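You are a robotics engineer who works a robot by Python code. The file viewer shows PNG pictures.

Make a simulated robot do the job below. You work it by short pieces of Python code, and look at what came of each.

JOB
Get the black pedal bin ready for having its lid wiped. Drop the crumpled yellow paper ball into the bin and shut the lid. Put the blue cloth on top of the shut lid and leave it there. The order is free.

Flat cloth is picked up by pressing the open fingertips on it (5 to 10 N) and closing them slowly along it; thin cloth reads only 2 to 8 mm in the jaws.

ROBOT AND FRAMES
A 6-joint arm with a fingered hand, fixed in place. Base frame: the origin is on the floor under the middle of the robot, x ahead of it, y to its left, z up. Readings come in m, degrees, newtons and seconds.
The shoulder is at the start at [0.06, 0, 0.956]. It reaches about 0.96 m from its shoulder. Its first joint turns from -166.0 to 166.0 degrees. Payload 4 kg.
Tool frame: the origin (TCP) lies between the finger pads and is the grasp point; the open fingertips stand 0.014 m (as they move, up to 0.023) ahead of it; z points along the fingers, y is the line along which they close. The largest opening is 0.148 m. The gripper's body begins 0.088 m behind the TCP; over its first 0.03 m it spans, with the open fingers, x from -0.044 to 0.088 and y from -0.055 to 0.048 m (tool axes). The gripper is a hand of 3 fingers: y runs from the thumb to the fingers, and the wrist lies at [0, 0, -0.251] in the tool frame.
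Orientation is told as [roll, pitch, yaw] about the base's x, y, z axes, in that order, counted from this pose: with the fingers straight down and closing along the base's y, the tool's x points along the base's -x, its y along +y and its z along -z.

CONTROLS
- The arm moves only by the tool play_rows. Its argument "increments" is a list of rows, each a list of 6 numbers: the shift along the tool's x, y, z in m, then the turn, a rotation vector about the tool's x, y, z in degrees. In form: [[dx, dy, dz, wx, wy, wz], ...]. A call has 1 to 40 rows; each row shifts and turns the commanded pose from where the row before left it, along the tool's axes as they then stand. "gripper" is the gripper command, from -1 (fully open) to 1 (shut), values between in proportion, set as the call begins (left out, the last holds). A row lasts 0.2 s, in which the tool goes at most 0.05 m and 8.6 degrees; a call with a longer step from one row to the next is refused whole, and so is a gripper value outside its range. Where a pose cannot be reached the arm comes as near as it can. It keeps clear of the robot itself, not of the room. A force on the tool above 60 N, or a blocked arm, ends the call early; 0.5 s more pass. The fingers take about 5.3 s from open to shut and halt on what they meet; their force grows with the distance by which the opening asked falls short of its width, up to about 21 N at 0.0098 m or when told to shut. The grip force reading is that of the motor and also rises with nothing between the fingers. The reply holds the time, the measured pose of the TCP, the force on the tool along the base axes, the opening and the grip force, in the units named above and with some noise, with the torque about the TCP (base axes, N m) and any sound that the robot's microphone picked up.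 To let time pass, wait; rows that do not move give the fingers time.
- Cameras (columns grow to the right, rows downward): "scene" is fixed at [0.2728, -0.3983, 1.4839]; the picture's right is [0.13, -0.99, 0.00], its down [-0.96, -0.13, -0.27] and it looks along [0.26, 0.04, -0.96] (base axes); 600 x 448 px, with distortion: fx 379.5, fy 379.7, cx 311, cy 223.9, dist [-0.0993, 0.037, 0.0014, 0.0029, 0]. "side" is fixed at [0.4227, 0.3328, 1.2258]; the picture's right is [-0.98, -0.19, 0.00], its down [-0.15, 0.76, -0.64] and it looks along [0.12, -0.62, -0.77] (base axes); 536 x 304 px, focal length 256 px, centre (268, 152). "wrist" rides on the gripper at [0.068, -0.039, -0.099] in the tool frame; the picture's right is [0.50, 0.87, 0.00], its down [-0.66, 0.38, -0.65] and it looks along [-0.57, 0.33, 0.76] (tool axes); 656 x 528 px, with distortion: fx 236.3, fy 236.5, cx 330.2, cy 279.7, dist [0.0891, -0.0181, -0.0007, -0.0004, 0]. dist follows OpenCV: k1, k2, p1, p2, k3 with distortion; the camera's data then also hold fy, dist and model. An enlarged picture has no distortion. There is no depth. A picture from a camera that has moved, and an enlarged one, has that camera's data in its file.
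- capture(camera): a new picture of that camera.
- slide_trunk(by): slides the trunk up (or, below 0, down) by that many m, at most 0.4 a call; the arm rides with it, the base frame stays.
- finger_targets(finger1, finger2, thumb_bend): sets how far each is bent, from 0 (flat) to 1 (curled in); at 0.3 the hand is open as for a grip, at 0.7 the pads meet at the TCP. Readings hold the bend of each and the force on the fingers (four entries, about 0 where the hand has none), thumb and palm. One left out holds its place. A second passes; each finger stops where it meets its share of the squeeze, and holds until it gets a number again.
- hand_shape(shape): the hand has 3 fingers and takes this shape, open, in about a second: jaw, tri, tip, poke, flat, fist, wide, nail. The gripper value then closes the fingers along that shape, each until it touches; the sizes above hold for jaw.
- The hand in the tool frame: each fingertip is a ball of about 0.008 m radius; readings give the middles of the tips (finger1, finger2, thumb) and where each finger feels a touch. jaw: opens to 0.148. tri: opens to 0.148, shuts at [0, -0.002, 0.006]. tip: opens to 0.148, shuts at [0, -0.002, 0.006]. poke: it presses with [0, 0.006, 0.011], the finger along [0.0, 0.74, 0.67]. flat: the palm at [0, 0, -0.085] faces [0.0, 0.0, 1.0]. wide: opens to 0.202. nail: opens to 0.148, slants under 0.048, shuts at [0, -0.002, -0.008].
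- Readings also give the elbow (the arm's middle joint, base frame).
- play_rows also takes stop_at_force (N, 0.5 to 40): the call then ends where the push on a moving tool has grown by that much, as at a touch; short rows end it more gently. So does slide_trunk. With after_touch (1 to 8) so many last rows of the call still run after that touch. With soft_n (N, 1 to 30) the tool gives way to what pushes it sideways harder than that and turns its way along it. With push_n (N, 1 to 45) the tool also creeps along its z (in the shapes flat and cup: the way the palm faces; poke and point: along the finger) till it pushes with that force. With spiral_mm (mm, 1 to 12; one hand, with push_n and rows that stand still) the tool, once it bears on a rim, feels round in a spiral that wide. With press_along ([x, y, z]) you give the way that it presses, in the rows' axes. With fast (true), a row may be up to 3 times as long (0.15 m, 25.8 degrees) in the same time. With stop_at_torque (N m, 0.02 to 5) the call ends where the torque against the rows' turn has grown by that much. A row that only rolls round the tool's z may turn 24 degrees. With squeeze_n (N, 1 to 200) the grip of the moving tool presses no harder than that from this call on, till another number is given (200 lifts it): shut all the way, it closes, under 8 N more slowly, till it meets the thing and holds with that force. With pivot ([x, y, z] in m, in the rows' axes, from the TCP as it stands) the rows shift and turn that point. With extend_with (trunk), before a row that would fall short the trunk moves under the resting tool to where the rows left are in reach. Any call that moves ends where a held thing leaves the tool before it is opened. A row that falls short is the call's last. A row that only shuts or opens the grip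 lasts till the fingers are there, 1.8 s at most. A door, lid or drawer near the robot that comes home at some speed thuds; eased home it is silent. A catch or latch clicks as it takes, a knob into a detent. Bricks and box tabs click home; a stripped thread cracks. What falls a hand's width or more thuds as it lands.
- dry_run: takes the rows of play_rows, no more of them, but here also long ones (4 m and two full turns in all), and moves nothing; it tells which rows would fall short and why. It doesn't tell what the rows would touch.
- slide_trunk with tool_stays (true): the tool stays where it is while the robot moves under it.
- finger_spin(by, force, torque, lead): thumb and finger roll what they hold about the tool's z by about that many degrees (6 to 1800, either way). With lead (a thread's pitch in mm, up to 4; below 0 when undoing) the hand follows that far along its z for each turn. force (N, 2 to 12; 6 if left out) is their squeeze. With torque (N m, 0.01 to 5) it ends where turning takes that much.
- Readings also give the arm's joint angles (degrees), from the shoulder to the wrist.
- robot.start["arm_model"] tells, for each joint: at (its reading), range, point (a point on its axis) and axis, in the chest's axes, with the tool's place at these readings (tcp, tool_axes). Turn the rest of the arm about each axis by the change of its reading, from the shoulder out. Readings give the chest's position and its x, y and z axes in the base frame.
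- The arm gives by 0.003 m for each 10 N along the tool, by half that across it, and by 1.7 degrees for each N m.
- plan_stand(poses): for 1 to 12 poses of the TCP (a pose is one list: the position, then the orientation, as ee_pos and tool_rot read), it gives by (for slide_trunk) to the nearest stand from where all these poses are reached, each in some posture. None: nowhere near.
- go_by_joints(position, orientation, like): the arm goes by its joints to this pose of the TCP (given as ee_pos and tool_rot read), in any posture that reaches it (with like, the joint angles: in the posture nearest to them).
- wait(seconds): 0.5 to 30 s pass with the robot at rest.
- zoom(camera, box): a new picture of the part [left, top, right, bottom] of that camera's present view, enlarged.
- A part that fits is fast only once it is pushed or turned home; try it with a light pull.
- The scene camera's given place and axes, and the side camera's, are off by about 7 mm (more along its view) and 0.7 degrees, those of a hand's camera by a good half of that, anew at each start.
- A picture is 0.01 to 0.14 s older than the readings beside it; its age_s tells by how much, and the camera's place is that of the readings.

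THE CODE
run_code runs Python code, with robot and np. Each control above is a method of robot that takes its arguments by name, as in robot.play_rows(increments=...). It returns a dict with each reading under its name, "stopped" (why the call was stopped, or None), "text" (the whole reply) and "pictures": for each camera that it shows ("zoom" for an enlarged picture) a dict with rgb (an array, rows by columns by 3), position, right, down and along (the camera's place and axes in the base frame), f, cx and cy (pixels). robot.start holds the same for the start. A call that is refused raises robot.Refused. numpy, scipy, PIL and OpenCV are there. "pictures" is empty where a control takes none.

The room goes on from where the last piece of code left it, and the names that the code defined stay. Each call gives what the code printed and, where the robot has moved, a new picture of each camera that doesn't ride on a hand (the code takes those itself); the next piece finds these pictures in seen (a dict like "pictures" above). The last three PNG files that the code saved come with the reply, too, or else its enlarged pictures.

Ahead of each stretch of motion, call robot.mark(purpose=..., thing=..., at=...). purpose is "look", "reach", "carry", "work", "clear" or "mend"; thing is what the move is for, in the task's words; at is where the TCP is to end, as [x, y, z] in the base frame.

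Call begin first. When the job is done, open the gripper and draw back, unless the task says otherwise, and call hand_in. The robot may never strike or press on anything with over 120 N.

Request:
begin()

```text
The code runs in /workdir/runs/start0.
time_s: 0.0
ee_pos: [0.4978, -0.0589, 0.8084]
tool_rot: [-0.1, 0.0, 0.0]
ft_force: [-1.1, -0.7, 0.3]
ft_torque: [0.0, 0.0, 0.02]
gripper_width: 0.1478
gripper_force: 0.1
shape: jaw
bend: [0.3, 0.3, 0.3]
finger forces: [0.1, 0.1, 0.1, 0.0, 0.1, 0.0]
fingertips: [[0.0712, 0.0407, 0.0052], [-0.0708, 0.0416, 0.0061], [0.0, -0.082, 0.0056]]
joint angles: [7.8, 28.4, 0.0, 113.7, -11.4, 44.0, -109.2]
elbow: [0.2736, -0.031, 1.281]
trunk travel left (down, up): [-0.387, 0.203]
chest position: [0.0013, 0.0002, 0.9546]
chest axes: [[1.0, -0.0002, -0.0004], [0.0002, 1.0, -0.0003], [0.0004, 0.0003, 1.0]]
at 0 s; pictures: scene, side
```

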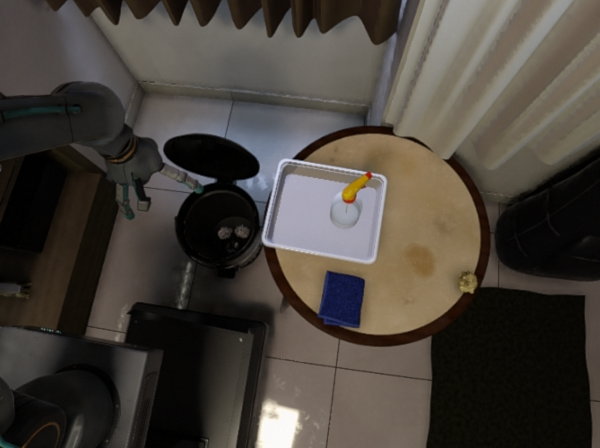

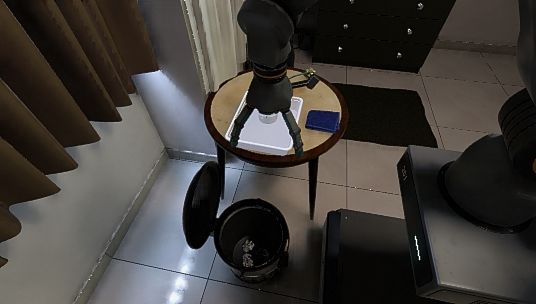

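```python
from PIL import Image
print(robot.start.keys())
print(robot.start['arm_model'])
for k,v in robot.start['pictures'].items():
    print(k,{a:b for a,b in v.items() if a!='rgb'})
z1=robot.zoom(camera='scene',box=[140,110,300,300])
z2=robot.zoom(camera='side',box=[160,150,320,300])
z3=robot.zoom(camera='scene',box=[290,220,510,370])
for z in (z1,z2,z3):
    print({a:b for a,b in z['pictures']['zoom'].items() if a!='rgb'}, z['pictures']['zoom']['rgb'].shape)
```

```text
dict_keys(['stopped', 'text', 'time_s', 'ee_pos', 'tool_rot', 'ft_force', 'ft_torque', 'gripper_width', 'gripper_force', 'shape', 'bend', 'finger forces', 'fingertips', 'joint angles', 'elbow', 'trunk travel left (down, up)', 'chest position', 'chest axes', 'pictures', 'arm_model'])
{'at': [7.77, 28.42, 0.0, 113.7, -11.43, 44.02, -109.18], 'range': [[-164.0, 164.0], [-84.0, 118.0], [0.0, 0.0], [2.0, 147.0], [-164.0, 164.0], [-164.0, 164.0], [-172.0, 172.0]], 'point': [[0.0596, -0.0002, -0.1655], [0.0596, -0.0003, 0.0005], [0.115, -0.0078, 0.104], [0.2772, -0.03, 0.3276], [0.3673, -0.0423, 0.2719], [0.4964, -0.0599, 0.1046], [0.4964, -0.0599, 0.0346]], 'axis': [[0.0004, 0.0003, -1.0], [0.1352, 0.9908, 0.0003], [0.0, 0.0, 0.0], [0.1352, 0.9908, 0.0003], [0.6087, -0.0828, -0.7891], [0.285, 0.8179, -0.4998], [0.0004, 0.0003, -1.0]], 'slides': [False, False, False, False, False, False, False], 'tcp': [0.4965, -0.0598, -0.1461], 'tool_axes': [[-1.0, 0.0003, -0.0004], [0.0003, 1.0, 0.0003], [0.0004, 0.0003, -1.0]]}
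scene {'position': array([ 0.2728, -0.3983,  1.4839]), 'right': array([ 0.1337, -0.991 ,  0.    ]), 'down': array([-0.9555, -0.1289, -0.2653]), 'along': array([ 0.2629,  0.0355, -0.9642]), 'f': 379.5, 'cx': 311.0, 'cy': 223.9, 'fy': 379.7, 'dist': array([-0.0993,  0.037 ,  0.0014,  0.0029,  0.    ]), 'model': 'radial', 'age_s': 0.06}
wrist {'position': array([ 0.4295, -0.1007,  0.9079]), 'right': array([-4.992e-01,  8.665e-01, -6.000e-04]), 'down': array([0.6551, 0.378 , 0.6542]), 'along': array([ 0.5672,  0.3263, -0.7563]), 'f': 236.3, 'cx': 330.2, 'cy': 279.7, 'fy': 236.5, 'dist': array([ 0.0891, -0.0181, -0.0007, -0.0004,  0.    ]), 'model': 'radial', 'age_s': 0.022}
side {'position': array([0.4227, 0.3328, 1.2258]), 'right': array([-0.9812, -0.1932,  0.    ]), 'down': array([-0.1491,  0.7573, -0.6358]), 'along': array([ 0.1228, -0.6238, -0.7718]), 'f': 256.5, 'cx': 268.0, 'cy': 152.0, 'age_s': 0.089}
{'position': array([ 0.2728, -0.3983,  1.4839]), 'right': array([ 0.1337, -0.991 ,  0.    ]), 'down': array([-0.9555, -0.1289, -0.2653]), 'along': array([ 0.2629,  0.0355, -0.9642]), 'f': 867.1, 'cx': 514.4, 'cy': 268.8, 'age_s': 0.06} (447, 600, 3)
{'position': array([0.4227, 0.3328, 1.2258]), 'right': array([-0.9812, -0.1932,  0.    ]), 'down': array([-0.1491,  0.7573, -0.6358]), 'along': array([ 0.1228, -0.6238, -0.7718]), 'f': 519.9, 'cx': 324.7, 'cy': 4.1, 'age_s': 0.089} (304, 536, 3)
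{'position': array([ 0.2728, -0.3983,  1.4839]), 'right': array([ 0.1337, -0.991 ,  0.    ]), 'down': array([-0.9555, -0.1289, -0.2653]), 'along': array([ 0.2629,  0.0355, -0.9642]), 'f': 1004.4, 'cx': 56.6, 'cy': 29.3, 'age_s': 0.06} (447, 600, 3)
at 0 s; pictures: 002_zoom.png, 003_zoom.png, 004_zoom.png
```

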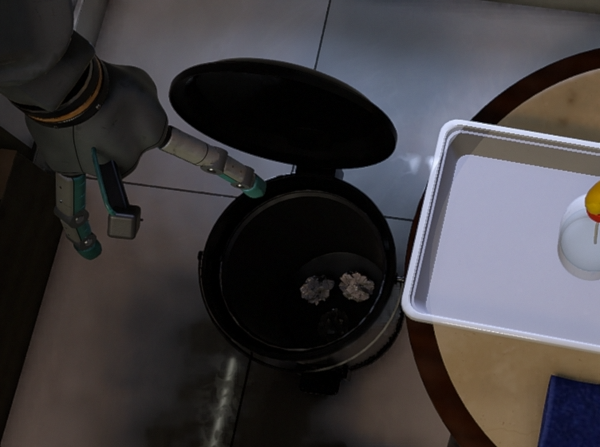

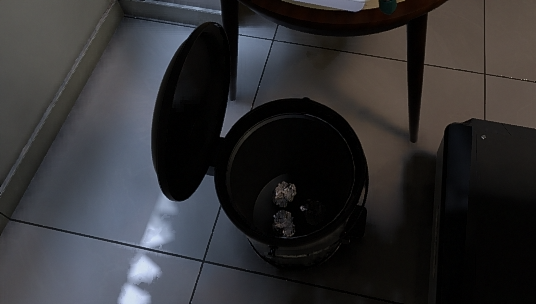

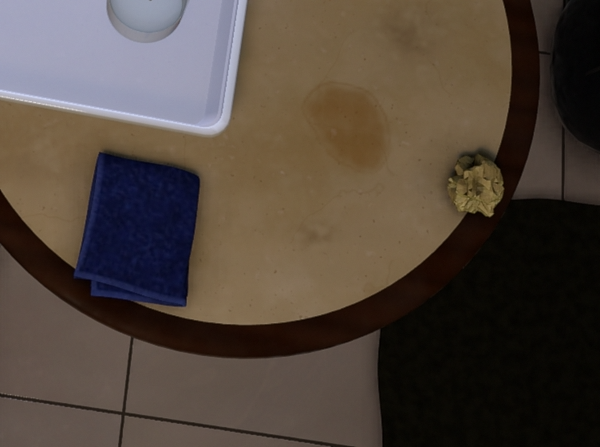

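```python
import cv2
def gam(rgb,g=0.5):
    return (255*(rgb/255.)**g).astype(np.uint8)
def save(p,name,g=1.0,s=1.0):
    im=gam(p['rgb'],g)
    if s!=1: im=cv2.resize(im,None,fx=s,fy=s,interpolation=cv2.INTER_CUBIC)
    Image.fromarray(im).save(name)
def Z(cam,box): return robot.zoom(camera=cam,box=box)['pictures']['zoom']
def ray(p,u,v):
    if 'dist' in p and p['dist'] is not None:
        K=np.array([[p['f'],0,p['cx']],[0,p.get('fy',p['f']),p['cy']],[0,0,1]])
        x,y=cv2.undistortPointsIter(np.array([[[u,v]]],float),K,np.array(p['dist']),None,None,(3,100,1e-9))[0,0]
    else:
        x=(u-p['cx'])/p['f']; y=(v-p['cy'])/p['f']
    d=x*np.array(p['right'])+y*np.array(p['down'])+np.array(p['along'])
    return np.array(p['position']),d/np.linalg.norm(d)
def onz(p,u,v,z):
    o,d=ray(p,u,v); return o+d*(z-o[2])/d[2]
def tri(*obs):
    A=np.zeros((3,3));b=np.zeros(3);R=[]
    for p,u,v in obs:
        o,d=ray(p,u,v);M=np.eye(3)-np.outer(d,d);A+=M;b+=M@o;R.append((o,M))
    X=np.linalg.solve(A,b)
    return X,[round(float(np.linalg.norm(M@(X-o))),4) for o,M in R]
def proj(p,X):
    X=np.atleast_2d(X)-p['position']
    c=np.stack([X@p['right'],X@p['down'],X@p['along']],1)
    K=np.array([[p['f'],0,p['cx']],[0,p.get('fy',p['f']),p['cy']],[0,0,1]],float)
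    return cv2.projectPoints(c.astype(float),np.zeros(3),np.zeros(3),K,np.array(p.get('dist',np.zeros(5)),float))[0][:,0]
np.set_printoptions(precision=4,suppress=True)
binS=Z('scene',[140,120,290,290]); binD=Z('side',[170,155,310,295])
save(binS,'a.png',0.5,2); save(binD,'b.png',0.5,2.5)
w0=robot.capture(camera='wrist')['pictures']['wrist']; save(w0,'c.png',0.6,1.6)
```

```text
at 0 s; pictures: a.png, b.png, c.png
```

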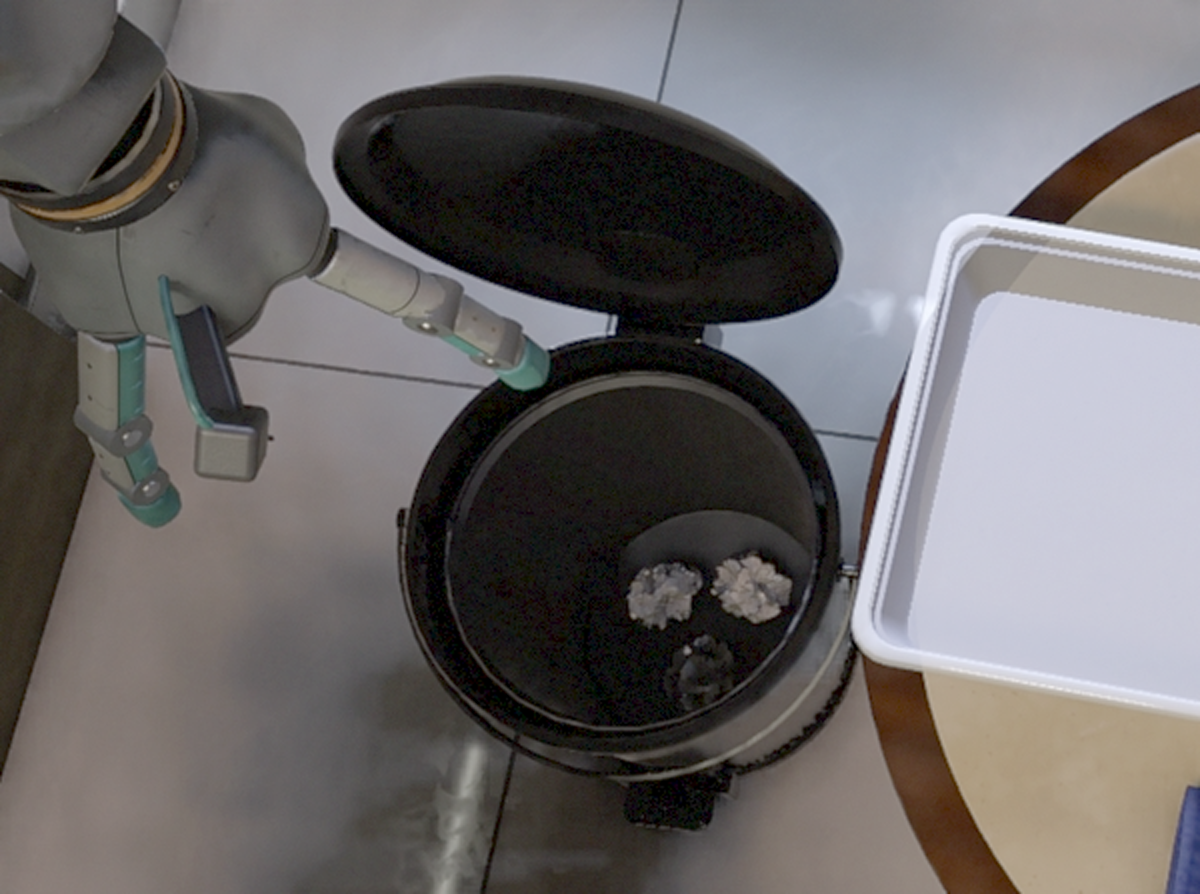

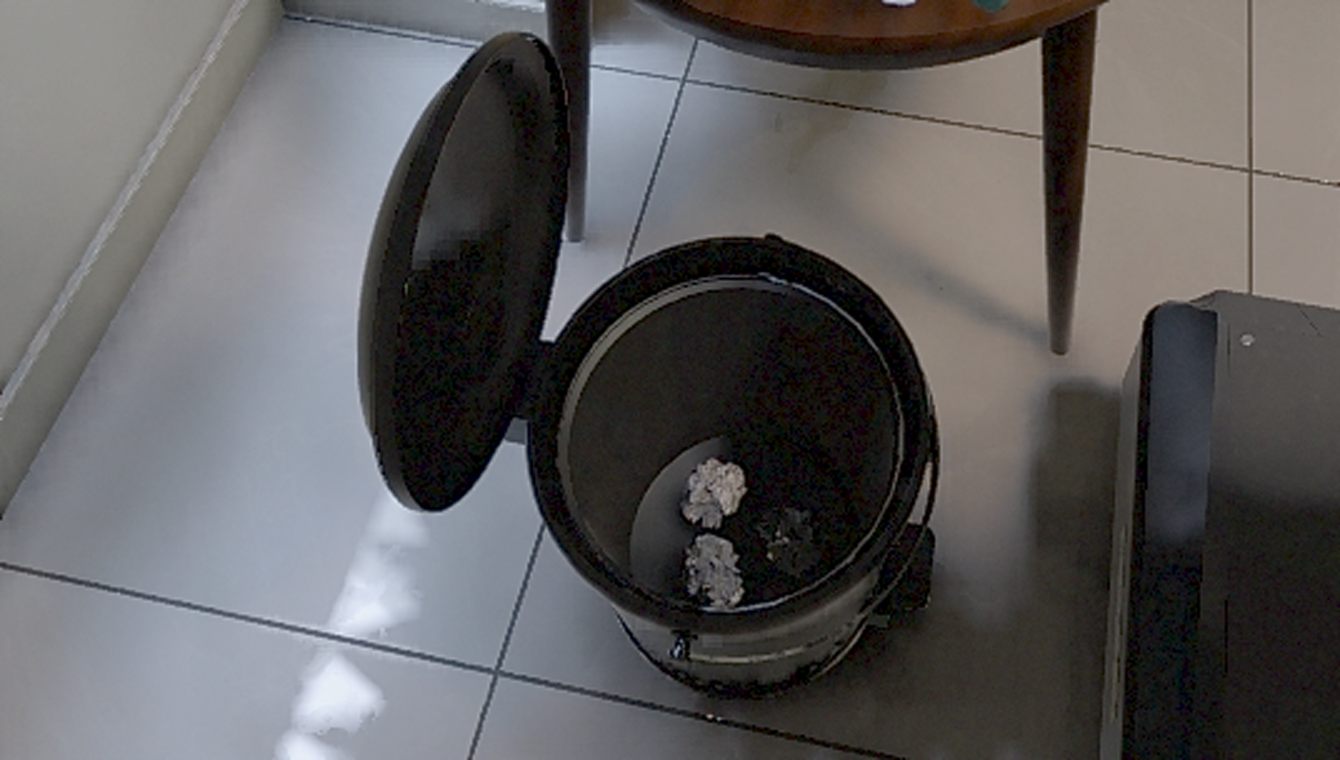

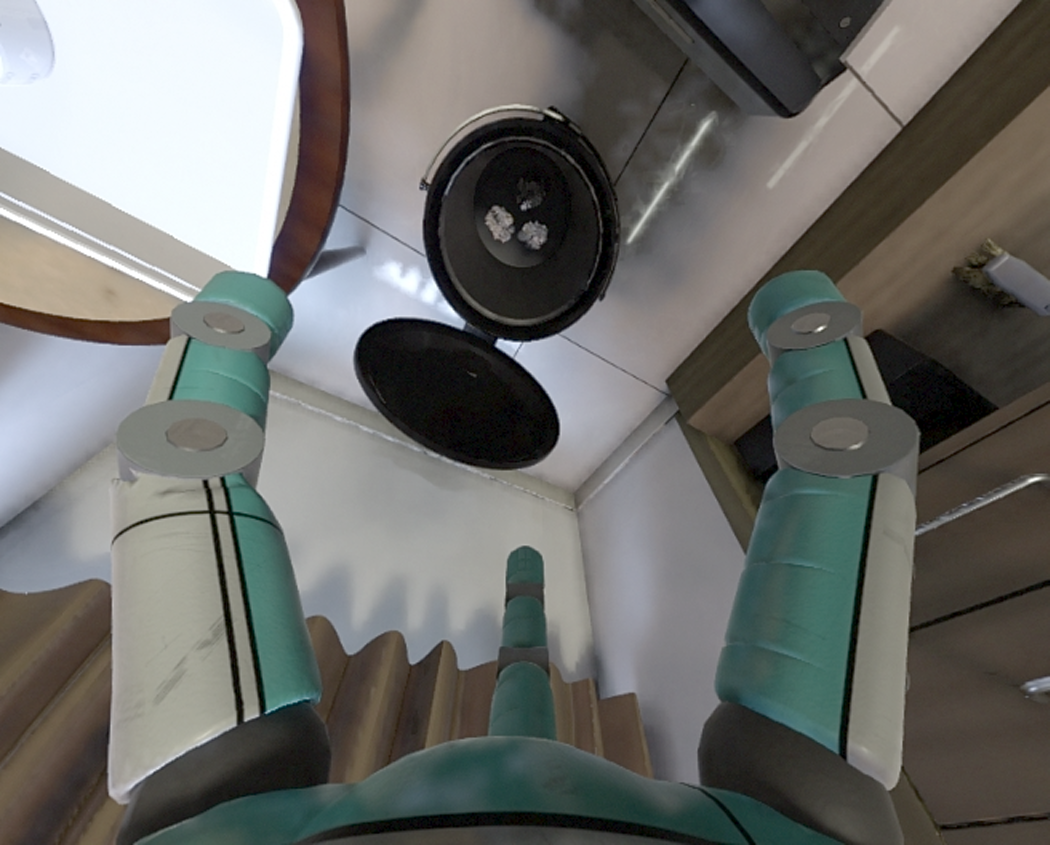

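```python
from scipy.optimize import least_squares
from scipy.spatial.transform import Rotation as Rot
def P(p,u,v,s): return (p,(u+.5)/s-.5,(v+.5)/s-.5)
print(tri(P(binS,752,588,2),P(binD,715,492,2.5),P(w0,500,223,1.6)))
print(tri(P(binS,664,595,2),P(binD,713,571,2.5),P(w0,533,234,1.6)))
print('handle pivots',tri(P(binS,850,571,2),P(binD,773,238,2.5),P(w0,424,185,1.6)))
print(tri(P(binS,403,518,2),P(binD,681,648,2.5),P(w0,603,296,1.6)))
rimS=[(408,540),(430,455),(480,395),(560,347),(640,335),(740,358),(810,425),(840,520),(825,610),(770,690),(690,740),(600,752),(510,730),(440,660)]
rimD=[(528,430),(545,360),(600,280),(680,242),(740,236),(820,258),(890,320),(928,410),(920,490),(870,570),(800,615),(720,632),(640,612),(570,550)]
rimW=[(424,230),(435,178),(470,133),(520,118),(570,135),(605,180),(616,235),(600,295),(565,331),(520,342),(470,322),(437,280)]
obs=[P(binS,u,v,2) for u,v in rimS]+[P(binD,u,v,2.5) for u,v in rimD]+[P(w0,u,v,1.6) for u,v in rimW]
def res(q): return [np.linalg.norm(onz(p,u,v,q[2])[:2]-q[:2])-q[3] for p,u,v in obs]
r=least_squares(res,[.55,-.1,.3,.1]);print('rim',r.x,np.round(r.fun,3))
lidS=[(333,160),(350,115),(420,88),(520,82),(620,100),(720,140),(800,195),(842,262),(815,300),(740,322),(620,315),(500,285),(400,238),(350,198)]
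lidD=[(520,32),(555,60),(568,130),(560,240),(540,350),(495,440),(465,490),(430,512),(395,490),(378,430),(380,330),(405,200),(450,90),(485,48)]
lidW=[(354,360),(370,328),(410,317),(460,328),(510,357),(545,392),(559,430),(545,459),(505,469),(450,458),(400,428),(365,392)]
obsL=[P(binS,u,v,2) for u,v in lidS]+[P(binD,u,v,2.5) for u,v in lidD]+[P(w0,u,v,1.6) for u,v in lidW]
def resL(q):
    n=np.array([np.cos(q[3])*np.cos(q[4]),np.sin(q[3])*np.cos(q[4]),np.sin(q[4])])
    a=np.cross(n,[0,0,1]);a/=np.linalg.norm(a);b=np.cross(a,n)
    t=np.linspace(0,2*np.pi,1500);C=q[:3]+q[5]*(np.outer(np.cos(t),a)+np.outer(np.sin(t),b))
    out=[]
    for p,u,v in obsL:
        o,d=ray(p,u,v);X=o+d*((q[:3]-o)@n)/(d@n)
        s=np.sign(np.linalg.norm(X-q[:3])-q[5])
        out.append(s*np.min(np.linalg.norm(np.cross(C-o,d),axis=1)))
    return out
rl=least_squares(resL,[.72,-.07,.42,0,0,.12],diff_step=1e-3,x_scale=0.1);print('lid',rl.x,np.degrees(rl.x[3:5]),np.round(rl.fun,3))
ballS=Z('scene',[430,250,510,315]);tabD=Z('side',[270,55,360,145]);clS=Z('scene',[295,260,395,340])
save(ballS,'a.png',0.7,1.5); save(tabD,'b.png',0.6,2.5);save(clS,'c.png',0.6,1.5)
```

```text
(array([ 0.6039, -0.07  ,  0.0095]), [0.0042, 0.0062, 0.0063])
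(array([ 0.5875, -0.0037,  0.0153]), [0.005, 0.0049, 0.0059])
handle pivots (array([ 0.5689, -0.188 ,  0.2595]), [0.0021, 0.004, 0.0047])
(array([0.5634, 0.1137, 0.2583]), [0.0064, 0.0041, 0.0063])
rim [ 0.5683 -0.038   0.2697  0.142 ] [-0.006 -0.003 -0.004 -0.002 -0.001  0.003  0.003  0.003  0.003  0.003
  0.002 -0.002 -0.003 -0.007 -0.005 -0.005  0.002  0.002  0.002  0.
 -0.     0.004  0.006  0.005  0.003  0.002 -0.002 -0.008 -0.003 -0.006
 -0.005 -0.005 -0.003 -0.001  0.002  0.007  0.01   0.009  0.002 -0.002]
lid [ 0.7097 -0.0356  0.4529  0.0137 -0.0313  0.145 ] [ 0.7826 -1.7962] [-0.005 -0.004 -0.001  0.003  0.004  0.003  0.002  0.004  0.002  0.
 -0.002 -0.002 -0.002 -0.002 -0.003  0.004  0.004  0.002  0.006  0.001
  0.004  0.004  0.    -0.001 -0.003 -0.003 -0.004 -0.005 -0.002 -0.006
 -0.004 -0.004 -0.004 -0.001  0.002  0.005  0.003  0.003  0.001  0.001]
at 0 s; pictures: a.png, b.png, c.png
```

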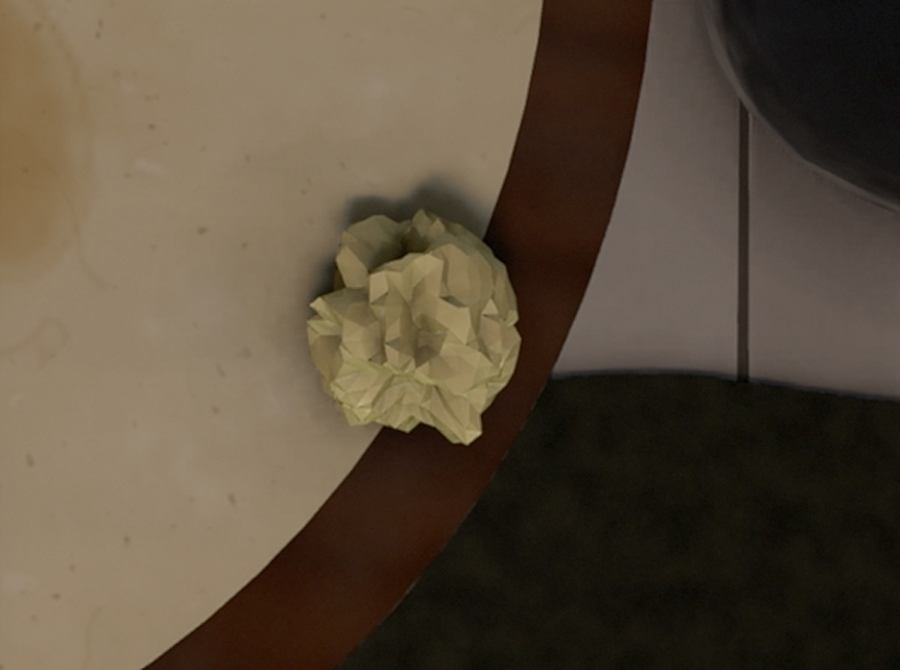

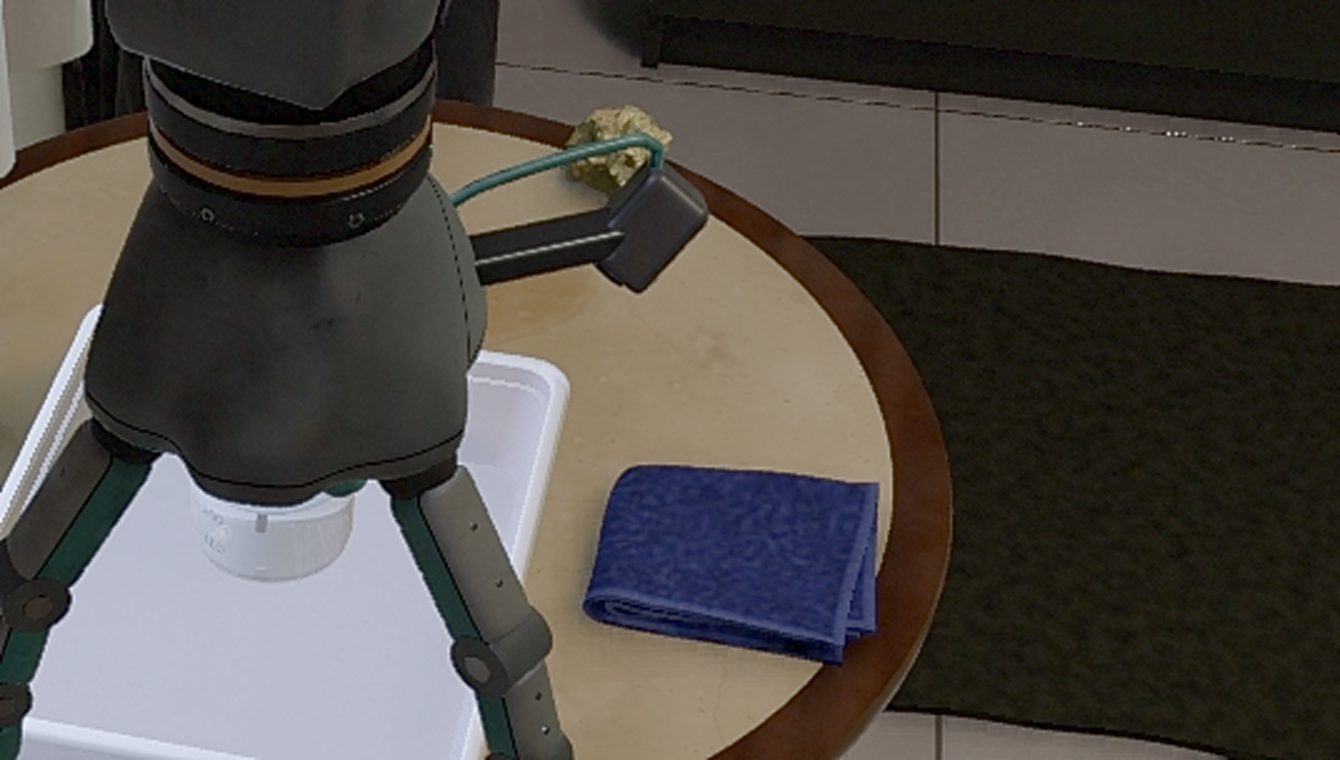

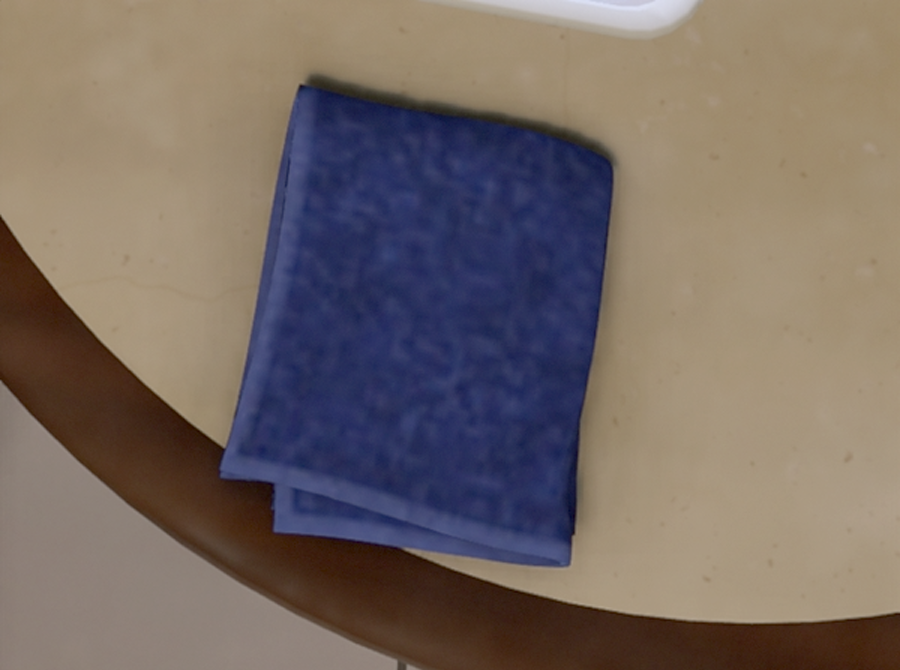

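```python
print('ball',tri(P(ballS,415,328,1.5),P(tabD,620,150,2.5)))
print('cloth top near-left',tri(P(clS,221,472,1.5),P(tabD,842,641,2.5)))
print('cloth near-right',tri(P(clS,570,565,1.5),P(tabD,878,484,2.5)))
print('cloth 2nd layer',tri(P(clS,274,531,1.5),P(tabD,876,628,2.5)))
print('cloth far-left',tri(P(clS,301,86,1.5),P(tabD,584,603,2.5)))
print('cloth far-right',tri(P(clS,612,163,1.5),P(tabD,625,470,2.5)))
tS=Z('scene',[250,110,510,360]);tD=Z('side',[195,55,360,175])
save(tS,'a.png',0.7,2.4); save(tD,'b.png',0.6,2.6)
cD=Z('side',[298,102,348,138]);save(cD,'c.png',0.6,2.4)
```

```text
ball (array([ 0.4384, -0.7874,  0.501 ]), [0.0006, 0.0006])
cloth top near-left (array([ 0.3006, -0.4107,  0.5003]), [0.0012, 0.0012])
cloth near-right (array([ 0.2873, -0.5183,  0.5054]), [0.0014, 0.0014])
cloth 2nd layer (array([ 0.2848, -0.429 ,  0.4942]), [0.002, 0.002])
cloth far-left (array([ 0.4216, -0.4206,  0.4927]), [0.0018, 0.0018])
cloth far-right (array([ 0.4109, -0.5209,  0.4914]), [0.0017, 0.0017])
at 0 s; pictures: a.png, b.png, c.png
```

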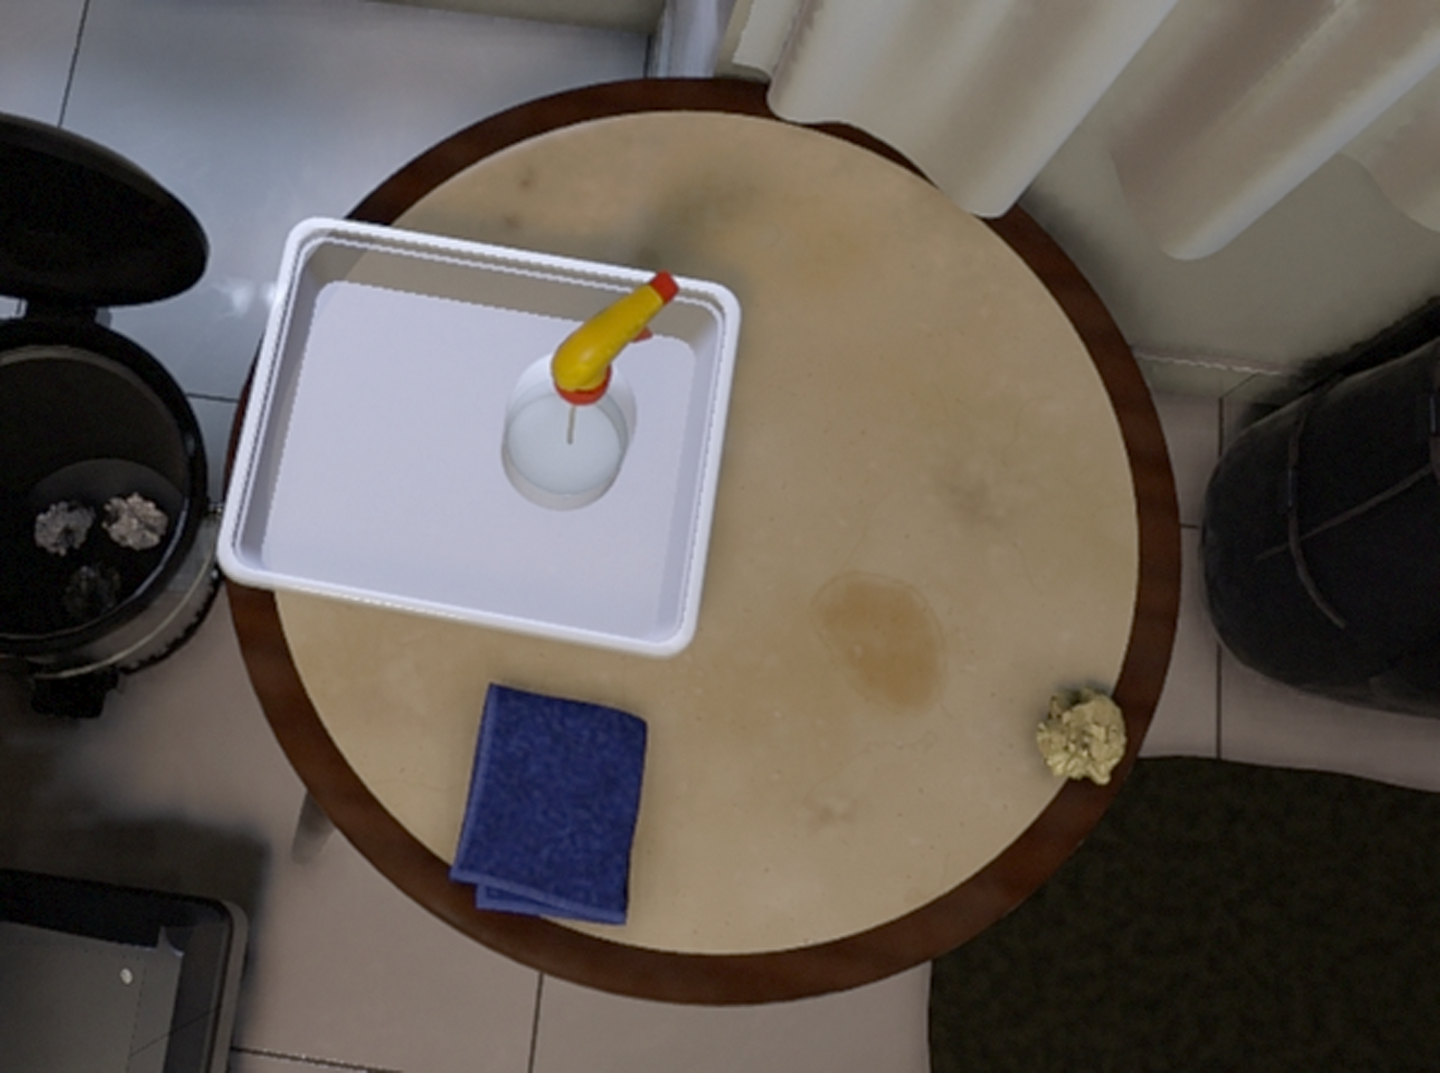

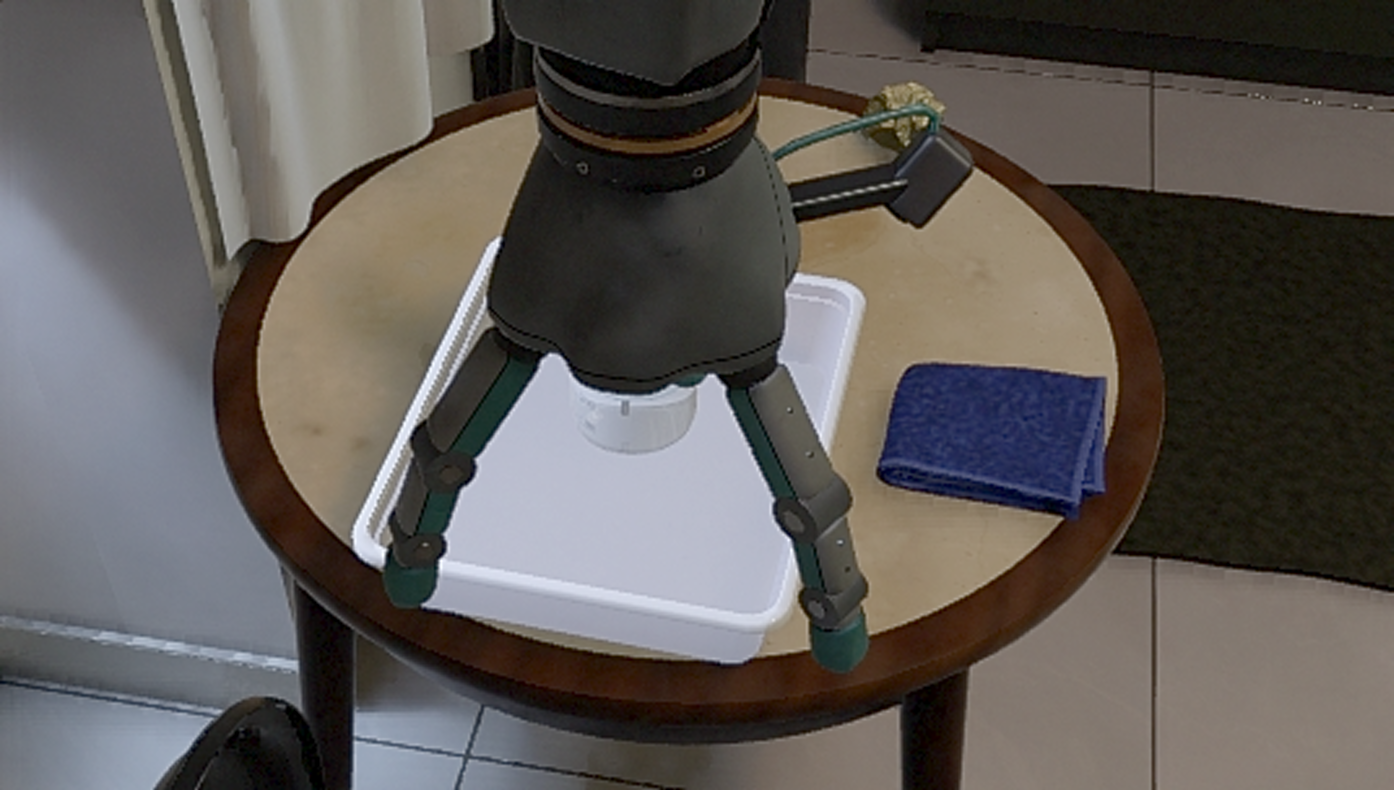

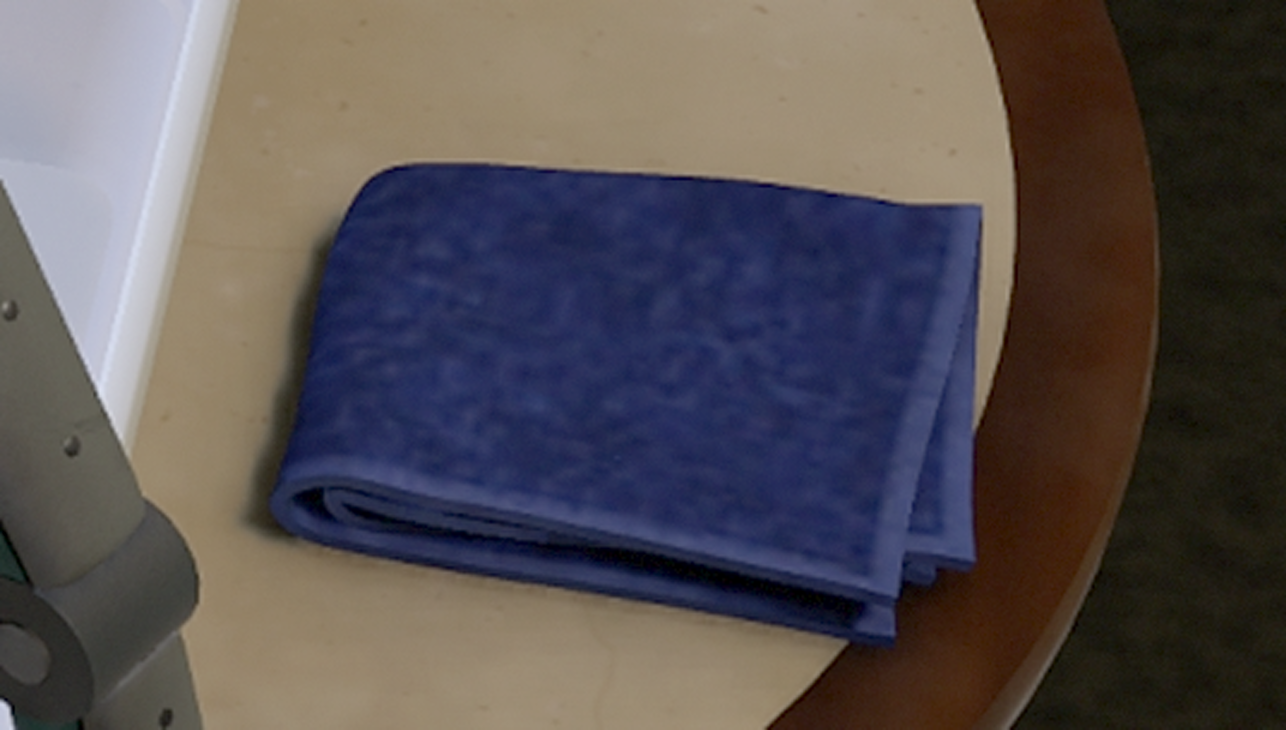

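```python
inS=[(275,600),(300,705),(370,822),(520,912),(720,954),(900,912),(1040,808),(1125,660),(1138,540),(1100,385),(1010,248),(880,152),(700,111),(560,127),(450,183)]
inD=[(258,350),(275,285),(340,205),(450,130),(520,108),(800,101),(1000,185),(1080,270),(1118,390),(1040,545),(920,620),(780,657),(560,640),(340,520),(275,430)]
obsT=[P(tS,u,v,2.4) for u,v in inS]+[P(tD,u,v,2.6) for u,v in inD]
r=least_squares(lambda q:[np.linalg.norm(onz(p,u,v,q[2])[:2]-q[:2])-q[3] for p,u,v in obsT],[.53,-.54,.48,.28]);print('table',r.x,np.round(r.fun,3))
print('finger1',tri(P(binS,153,502,2),P(tD,840,648,2.6)),'true .4266,-.018,.803')
print('tray',tri(P(tS,228,575,2.4),P(tD,772,622,2.6)),tri(P(tS,685,650,2.4),P(tD,858,287,2.6)),tri(P(tS,298,225,2.4),P(tD,357,548,2.6)))
print('curtain',tri(P(tS,785,118,2.4),P(tD,285,242,2.6)),tri(P(tS,990,217,2.4),P(tD,430,135,2.6)))
print('bottle base',onz(*P(tS,563,452,2.4),0.485),[onz(*P(tS,580,362,2.4),z) for z in (0.65,0.7,0.75)])
print('ball dia',215/1.5/ballS['f']*((np.array([.438,-.787,.5])-ballS['position'])@ballS['along']))
S0=robot.start['pictures']['scene'];D0=robot.start['pictures']['side']
print('base corner',tri((S0,266,324),(D0,329,212)),'box',tri((S0,162,350),(D0,409,146)))
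R0=np.diag([-1.,1,-1])
def Rof(rpy): return Rot.from_euler('xyz',rpy,degrees=True).as_matrix()@R0
def rpyof(R): return Rot.from_matrix(R@R0).as_euler('xyz',degrees=True)
AM=robot.start['arm_model'];CH=np.array(robot.start['chest position'])
def fk(q,ch=None):
    ch=CH if ch is None else ch
    R=np.eye(3);t=np.zeros(3);pts=[]
    for i in range(7):
        a=np.array(AM['axis'][i]);p=np.array(AM['point'][i]);pts.append(R@p+t+ch)
        if np.linalg.norm(a)<.5: continue
        Ri=Rot.from_rotvec(a/np.linalg.norm(a)*np.radians(q[i]-AM['at'][i])).as_matrix()
        t=R@(p-Ri@p)+t;R=R@Ri
    return R@np.array(AM['tcp'])+t+ch,R@np.array(AM['tool_axes']).T,np.array(pts)
def ik(p,R,q0,ch=None):
    idx=[0,1,3,4,5,6]
    def f(x):
        q=np.zeros(7);q[idx]=x;a,b,_=fk(q,ch)
        return np.r_[a-p,0.3*Rot.from_matrix(b@R.T).as_rotvec()]
    r=least_squares(f,np.array(q0,float)[idx]);q=np.zeros(7);q[idx]=r.x
    return q,np.linalg.norm(r.fun)
q=robot.start['joint angles']
for p,o in [((.43,-.4,.78),(0,0,-15)),((.43,-.75,.62),(0,0,-30)),((.438,-.787,.505),(0,0,-30)),((.38,-.45,.65),(0,0,-30)),((.55,-.04,.5),(0,0,-30)),((.55,-.04,.3),(0,0,-30)),((.71,-.04,.6),(0,0,-30))]:
    q,e=ik(np.array(p),Rof(o),q);print(p,np.round(q),round(e,4),fk(q)[2][3])
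```

```text
table [ 0.5596 -0.5408  0.4829  0.2853] [-0.003  0.004  0.009 -0.001 -0.003 -0.004 -0.002  0.002  0.002  0.001
  0.003  0.006  0.002  0.002 -0.003  0.     0.001 -0.003  0.003  0.
 -0.002 -0.003 -0.004  0.     0.002  0.003  0.003 -0.003 -0.008 -0.004]
finger1 (array([ 0.4272, -0.0226,  0.7988]), [0.0029, 0.0029]) true .4266,-.018,.803
tray (array([ 0.4624, -0.2517,  0.5347]), [0.0007, 0.0007]) (array([ 0.4503, -0.5331,  0.5408]), [0.0015, 0.0015]) (array([ 0.6965, -0.2585,  0.5375]), [0.0009, 0.0009])
curtain (array([ 0.8522, -0.5778,  0.4811]), [0.0023, 0.0023]) (array([ 0.7897, -0.7227,  0.4834]), [0.0016, 0.0016])
bottle base [ 0.5832 -0.4495  0.485 ] [array([ 0.5855, -0.4447,  0.65  ]), array([ 0.5668, -0.4419,  0.7   ]), array([ 0.548 , -0.4391,  0.75  ])]
ball dia 0.05553874924746514
base corner (array([ 0.2585, -0.2427,  0.1526]), [0.0055, 0.0055]) box (array([ 0.182 , -0.1258,  0.7626]), [0.0116, 0.0116])
(0.43, -0.4, 0.78) [  47.   43.    0.   91.  -14.   54. -137.] 0.0 [ 0.2594 -0.2152  1.2188]
(0.43, -0.75, 0.62) [  64.   91.    0.   12.  -21.   76. -145.] 0.1023 [ 0.2338 -0.3513  0.9101]
(0.438, -0.787, 0.505) [  64.   99.    0.   12.  -16.   61. -141.] 0.1481 [ 0.2256 -0.3438  0.8554]
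(0.38, -0.45, 0.65) [  55.   57.    0.   90.  -10.   39. -125.] 0.0 [ 0.2621 -0.284   1.1399]
(0.55, -0.04, 0.5) [  5.  71.   0.  96.  -4.  15. -68.] 0.0 [ 0.443  -0.0313  1.0459]
(0.55, -0.04, 0.3) [  5. 101.   0.  65.  -4.  16. -69.] 0.0 [ 0.4376 -0.0308  0.8439]
(0.71, -0.04, 0.6) [  4.  75.   0.  56. -16.  58. -79.] 0.0 [ 0.4482 -0.0239  1.0235]
at 0 s; pictures: none, as the robot has not moved
```

```python
ball=np.array([.438,-.785,.506])
az=np.arctan2(ball[1],ball[0]-.06);print(np.degrees(az))
def Rtilt(azd,tilt,yaw):
    a=np.radians(azd);ax=np.array([np.sin(a),-np.cos(a),0])
    return Rot.from_rotvec(ax*np.radians(tilt)).as_matrix()@Rof((0,0,yaw))
print(Rtilt(-64,30,-30)[:,2])
for dz in (0,-.1,-.15,-.2,-.25,-.3):
    for tilt in (30,35,40,45,50,55,60):
        R=Rtilt(np.degrees(az),tilt,-34)
        q,e=ik(ball,R,[64,70,0,50,-20,70,-140],CH+[0,0,dz])
        print(dz,tilt,np.round(q),round(e,4))
for tilt in (30,35,40,45,50):
    r=robot.plan_stand(poses=[list(ball)+list(rpyof(Rtilt(np.degrees(az),tilt,-34)))]);print(tilt,r['text'])
```

```text
-64.287851735314
[ 0.2192 -0.4494 -0.866 ]
0 30 [  64.  103.    0.   12.   -9.   34. -129.] 0.0642
0 35 [  64.  104.    0.   12.   -7.   28. -128.] 0.0532
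0 40 [  64.  105.    0.   12.   -6.   23. -126.] 0.0434
0 45 [  64.  107.    0.   12.   -4.   16. -125.] 0.0351
0 50 [  64.  108.    0.   12.   -2.   10. -123.] 0.0284
0 55 [  64.  109.    0.   12.    0.    3. -122.] 0.0238
0 60 [  64.  111.    0.   12.    0.   -4. -119.] 0.0213
-0.1 30 [  64.   95.    0.   12.  -12.   44. -132.] 0.0417
-0.1 35 [  64.   96.    0.   12.  -10.   39. -130.] 0.0288
-0.1 40 [  64.   97.    0.   12.   -9.   33. -129.] 0.0168
-0.1 45 [  64.   99.    0.   12.   -7.   27. -127.] 0.0059
-0.1 50 [  64.   95.    0.   24.   -3.   13. -124.] 0.0
-0.1 55 [  64.   92.    0.   33.   -3.   -1. -117.] 0.0
-0.1 60 [  64.   92.    0.   38.    3.  -12. -117.] 0.0
-0.15 30 [  64.   92.    0.   12.  -13.   50. -133.] 0.035
-0.15 35 [  64.   92.    0.   12.  -12.   44. -132.] 0.0213
-0.15 40 [  64.   93.    0.   12.  -10.   39. -130.] 0.0084
-0.15 45 [  64.   89.    0.   25.   -6.   25. -127.] 0.0
-0.15 50 [  64.   85.    0.   37.   -2.    9. -123.] 0.0
-0.15 55 [  64.   84.    0.   43.   -0.   -2. -119.] 0.0
-0.15 60 [  64.   84.    0.   47.    3.  -13. -117.] 0.0
-0.2 30 [  64.   88.    0.   12.  -14.   54. -135.] 0.0313
-0.2 35 [  64.   88.    0.   12.  -13.   50. -133.] 0.017
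-0.2 40 [  64.   89.    0.   12.  -11.   44. -132.] 0.0033
-0.2 45 [  64.   81.    0.   33.   -6.   24. -127.] 0.0
-0.2 50 [  64.   79.    0.   42.   -2.   10. -123.] 0.0
-0.2 55 [  64.   78.    0.   48.   -2.   -1. -118.] 0.0
-0.2 60 [  64.   77.    0.   53.    3.  -12. -117.] 0.0
-0.25 30 [  64.   84.    0.   12.  -16.   59. -136.] 0.0305
-0.25 35 [  64.   84.    0.   12.  -14.   54. -135.] 0.0157
-0.25 40 [  64.   85.    0.   12.  -13.   49. -133.] 0.0013
-0.25 45 [  64.   76.    0.   36.   -7.   27. -127.] 0.0
-0.25 50 [  64.   73.    0.   45.   -3.   13. -124.] 0.0
-0.25 55 [  64.   72.    0.   51.    1.    2. -122.] 0.0
-0.25 60 [  64.   72.    0.   56.    2.   -9. -118.] 0.0
-0.3 30 [  64.   80.    0.   12.  -17.   63. -138.] 0.0324
-0.3 35 [  64.   80.    0.   12.  -16.   59. -136.] 0.0172
-0.3 40 [  64.   81.    0.   12.  -14.   54. -135.] 0.0024
-0.3 45 [  64.   72.    0.   35.   -8.   32. -129.] 0.0
-0.3 50 [  64.   69.    0.   46.   -4.   18. -125.] 0.0
-0.3 55 [  64.   67.    0.   53.   -1.    6. -122.] 0.0
-0.3 60 [  64.   67.    0.   58.    1.   -5. -119.] 0.0
30 by: None
35 by: None
40 by: None
45 by: None
50 by: None
at 0 s; pictures: scene, side
```

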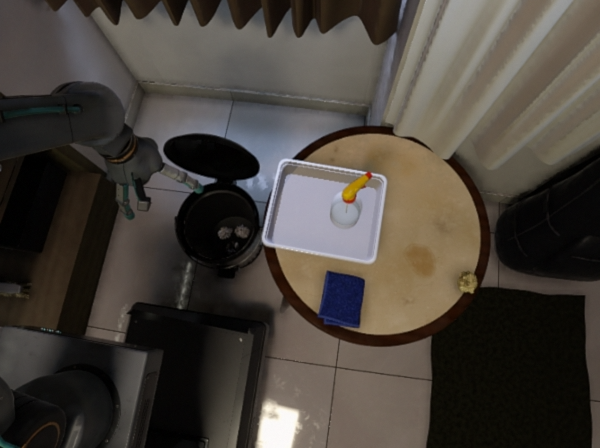

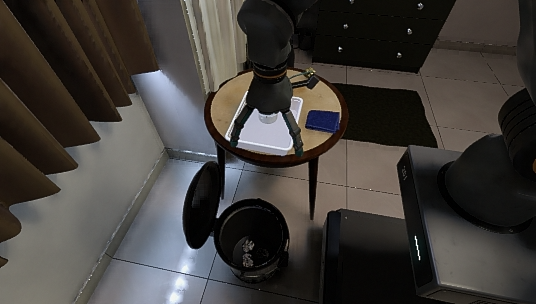

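```python
cur_p=np.array(robot.start['ee_pos']);cur_R=Rof(robot.start['tool_rot'])
def rows_to(poses,p=None,R=None):
    p=cur_p if p is None else p;R=cur_R if R is None else R
    out=[]
    for p2,R2 in poses:
        out.append([float(v) for v in np.r_[R.T@(np.array(p2)-p),Rot.from_matrix(R.T@R2).as_rotvec(degrees=True)]]);p,R=np.array(p2),R2
    return out
for tilt in (45,50,55,60,70,80):
    for yaw in (-94,-64,-34,26):
        r=robot.plan_stand(poses=[[float(v) for v in list(ball)+list(rpyof(Rtilt(np.degrees(az),tilt,yaw)))]]);print(tilt,yaw,r['text'])
for tilt in (45,60):
    print(robot.dry_run(increments=rows_to([(ball,Rtilt(np.degrees(az),tilt,-34))]))['text'])
```

```text
45 -94 by: None
45 -64 by: None
45 -34 by: None
45 26 by: None
50 -94 by: None
50 -64 by: None
50 -34 by: None
50 26 by: None
55 -94 by: -0.3
55 -64 by: -0.3
55 -34 by: -0.3
55 26 by: -0.3
60 -94 by: -0.3
60 -64 by: -0.3
60 -34 by: -0.3
60 26 by: -0.3
70 -94 by: -0.3
70 -64 by: -0.3
70 -34 by: -0.3
70 26 by: -0.3
80 -94 by: -0.3
80 -64 by: -0.3
80 -34 by: -0.3
80 26 by: -0.3
would fall short: row 1 (row 1: the arm can't take that pose from this posture; short by 0.134 m and 9.0 degrees; the last pose is in reach with the trunk moved by -0.15 m; with extend_with the robot looks for a place from which the rows are in reach)
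fingertips at the last pose, as now bent (base frame): [[0.413, -0.737, 0.444], [0.515, -0.784, 0.53], [0.388, -0.846, 0.531]]
would fall short: row 1 (row 1: joint 4 at its end (1 is at the shoulder); short by 0.332 m and 30.0 degrees; the last pose is in reach with the trunk moved by -0.05 m; with extend_with the robot looks for a place from which the rows are in reach)
fingertips at the last pose, as now bent (base frame): [[0.421, -0.753, 0.432], [0.512, -0.777, 0.538], [0.384, -0.839, 0.538]]
at 0 s; pictures: scene, side
```

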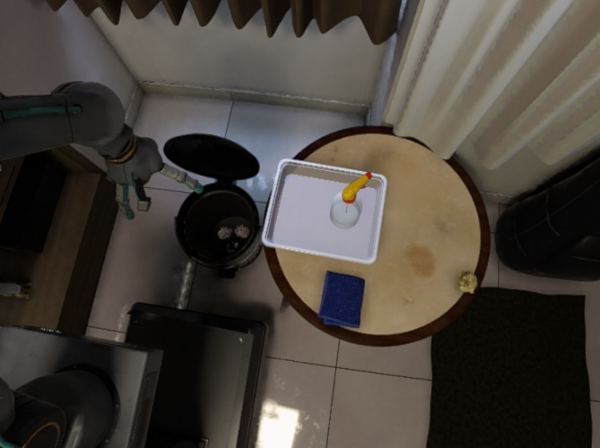

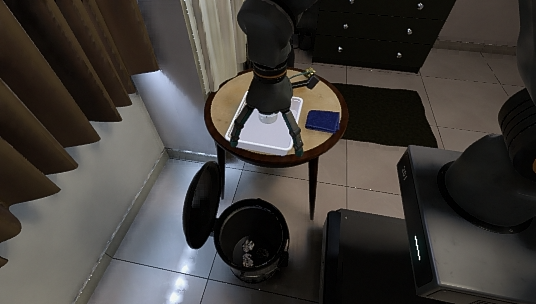

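```python
from scipy.interpolate import CubicSpline,PchipInterpolator
from scipy.spatial.transform import RotationSpline
def path(wps,vmax=0.045,wmax=7.5,p=None,R=None,ramp=3):
    p=cur_p if p is None else p;R=cur_R if R is None else R
    Ps=np.array([p]+[np.array(w[0],float) for w in wps]);Rs=Rot.from_matrix([R]+[w[1] for w in wps])
    d=[max(np.linalg.norm(Ps[i+1]-Ps[i])/vmax,np.degrees((Rs[i].inv()*Rs[i+1]).magnitude())/wmax,1e-3) for i in range(len(wps))]
    s=np.r_[0,np.cumsum(d)];cp=PchipInterpolator(s,Ps)
    rv=PchipInterpolator(s,(Rs*Rs[0].inv()).as_rotvec());cr=lambda t:Rot.from_rotvec(rv(t))*Rs[0]
    t=np.linspace(0,s[-1],600);pp=cp(t);rr=cr(t)
    L=np.r_[0,np.cumsum(np.maximum(np.linalg.norm(np.diff(pp,axis=0),axis=1)/vmax,np.degrees((rr[:-1].inv()*rr[1:]).magnitude())/wmax))]
    n=max(1,int(np.ceil(L[-1])))
    while True:
        i=np.arange(n);w=np.minimum(1,np.minimum((i+1)/ramp,(n-i)/ramp))
        if w.sum()>=L[-1]:break
        n+=1
    tt=np.interp(np.cumsum(w)/w.sum()*L[-1],L,t)
    return [(cp(x),cr(x).as_matrix()) for x in tt]
last=robot.start
def show(r):
    for k in ('stopped','time_s','ee_pos','tool_rot','ft_force','ft_torque','gripper_width','gripper_force','bend','finger forces','fingertips','joint angles','chest position'):
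        print(k,r.get(k),end='; ')
    print({k:v for k,v in r.items() if k not in robot.start})
def play(poses,**kw):
    global cur_p,cur_R,last
    r=robot.play_rows(increments=rows_to(poses),**kw);last=r
    if r['stopped'] or 'push_n' in kw or 'soft_n' in kw:
        cur_p=np.array(r['ee_pos']);cur_R=Rof(r['tool_rot'])
    else: cur_p,cur_R=np.array(poses[-1][0]),poses[-1][1]
    print(r['text']);print('cmd',cur_p,rpyof(cur_R));return r
def W(): return robot.capture(camera='wrist')['pictures']['wrist']
Rb=Rtilt(-64.3,45,-94.3)
pre=np.array([.438,-.785,.513])-0.10*Rb[:,2]
pa=path([((.425,-.40,.82),Rtilt(-45,20,-52)),(pre+[0,0,.25],Rb)])
print(len(pa),pre,robot.dry_run(increments=rows_to(pa))['text'])
q=last['joint angles']
for p,R in pa:
    q,e=ik(p,R,q);print(p,np.round(q),round(e,4))
```

```text
17 [ 0.4073 -0.7213  0.5837] every row is in reach
fingertips at the last pose, as now bent (base frame): [[0.459, -0.669, 0.801], [0.433, -0.778, 0.888], [0.331, -0.73, 0.801]]
[ 0.4936 -0.0732  0.8088] [   9.   28.    0.  115.  -12.   43. -108.] 0.0
[ 0.4852 -0.1018  0.8097] [  13.   27.    0.  116.  -11.   40. -106.] 0.0
[ 0.4733 -0.145   0.811 ] [  19.   26.    0.  118.  -11.   37. -103.] 0.0
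[ 0.4621 -0.1883  0.8125] [  25.   25.    0.  119.  -10.   34. -101.] 0.0
[ 0.4518 -0.2319  0.8139] [ 30.  25.   0. 119.  -9.  31. -99.] 0.0
[ 0.4427 -0.2757  0.8154] [ 36.  26.   0. 118.  -8.  28. -98.] 0.0
[ 0.435  -0.3198  0.817 ] [ 41.  27.   0. 116.  -6.  25. -97.] 0.0
[ 0.4287 -0.3641  0.8187] [ 45.  29.   0. 114.  -4.  23. -96.] 0.0
[ 0.4242 -0.4086  0.8203] [ 49.  31.   0. 110.  -2.  22. -94.] 0.0
[ 0.4205 -0.4532  0.8221] [ 52.  33.   0. 106.   0.  20. -93.] 0.0
[ 0.4169 -0.4978  0.8239] [ 55.  36.   0. 102.   2.  18. -91.] 0.0
[ 0.4138 -0.5425  0.8257] [ 58.  39.   0.  97.   4.  17. -88.] 0.0
[ 0.4111 -0.5871  0.8276] [ 60.  42.   0.  91.   5.  15. -85.] 0.0
[ 0.4091 -0.6318  0.8296] [ 62.  46.   0.  85.   5.  14. -80.] 0.0
[ 0.4078 -0.6765  0.8316] [ 63.  50.   0.  77.   2.  13. -73.] 0.0
[ 0.4074 -0.7064  0.833 ] [ 64.  53.   0.  72.  -1.  13. -67.] 0.0
[ 0.4073 -0.7213  0.8337] [ 64.  55.   0.  69.  -3.  13. -63.] 0.0
at 0 s; pictures: scene, side
```

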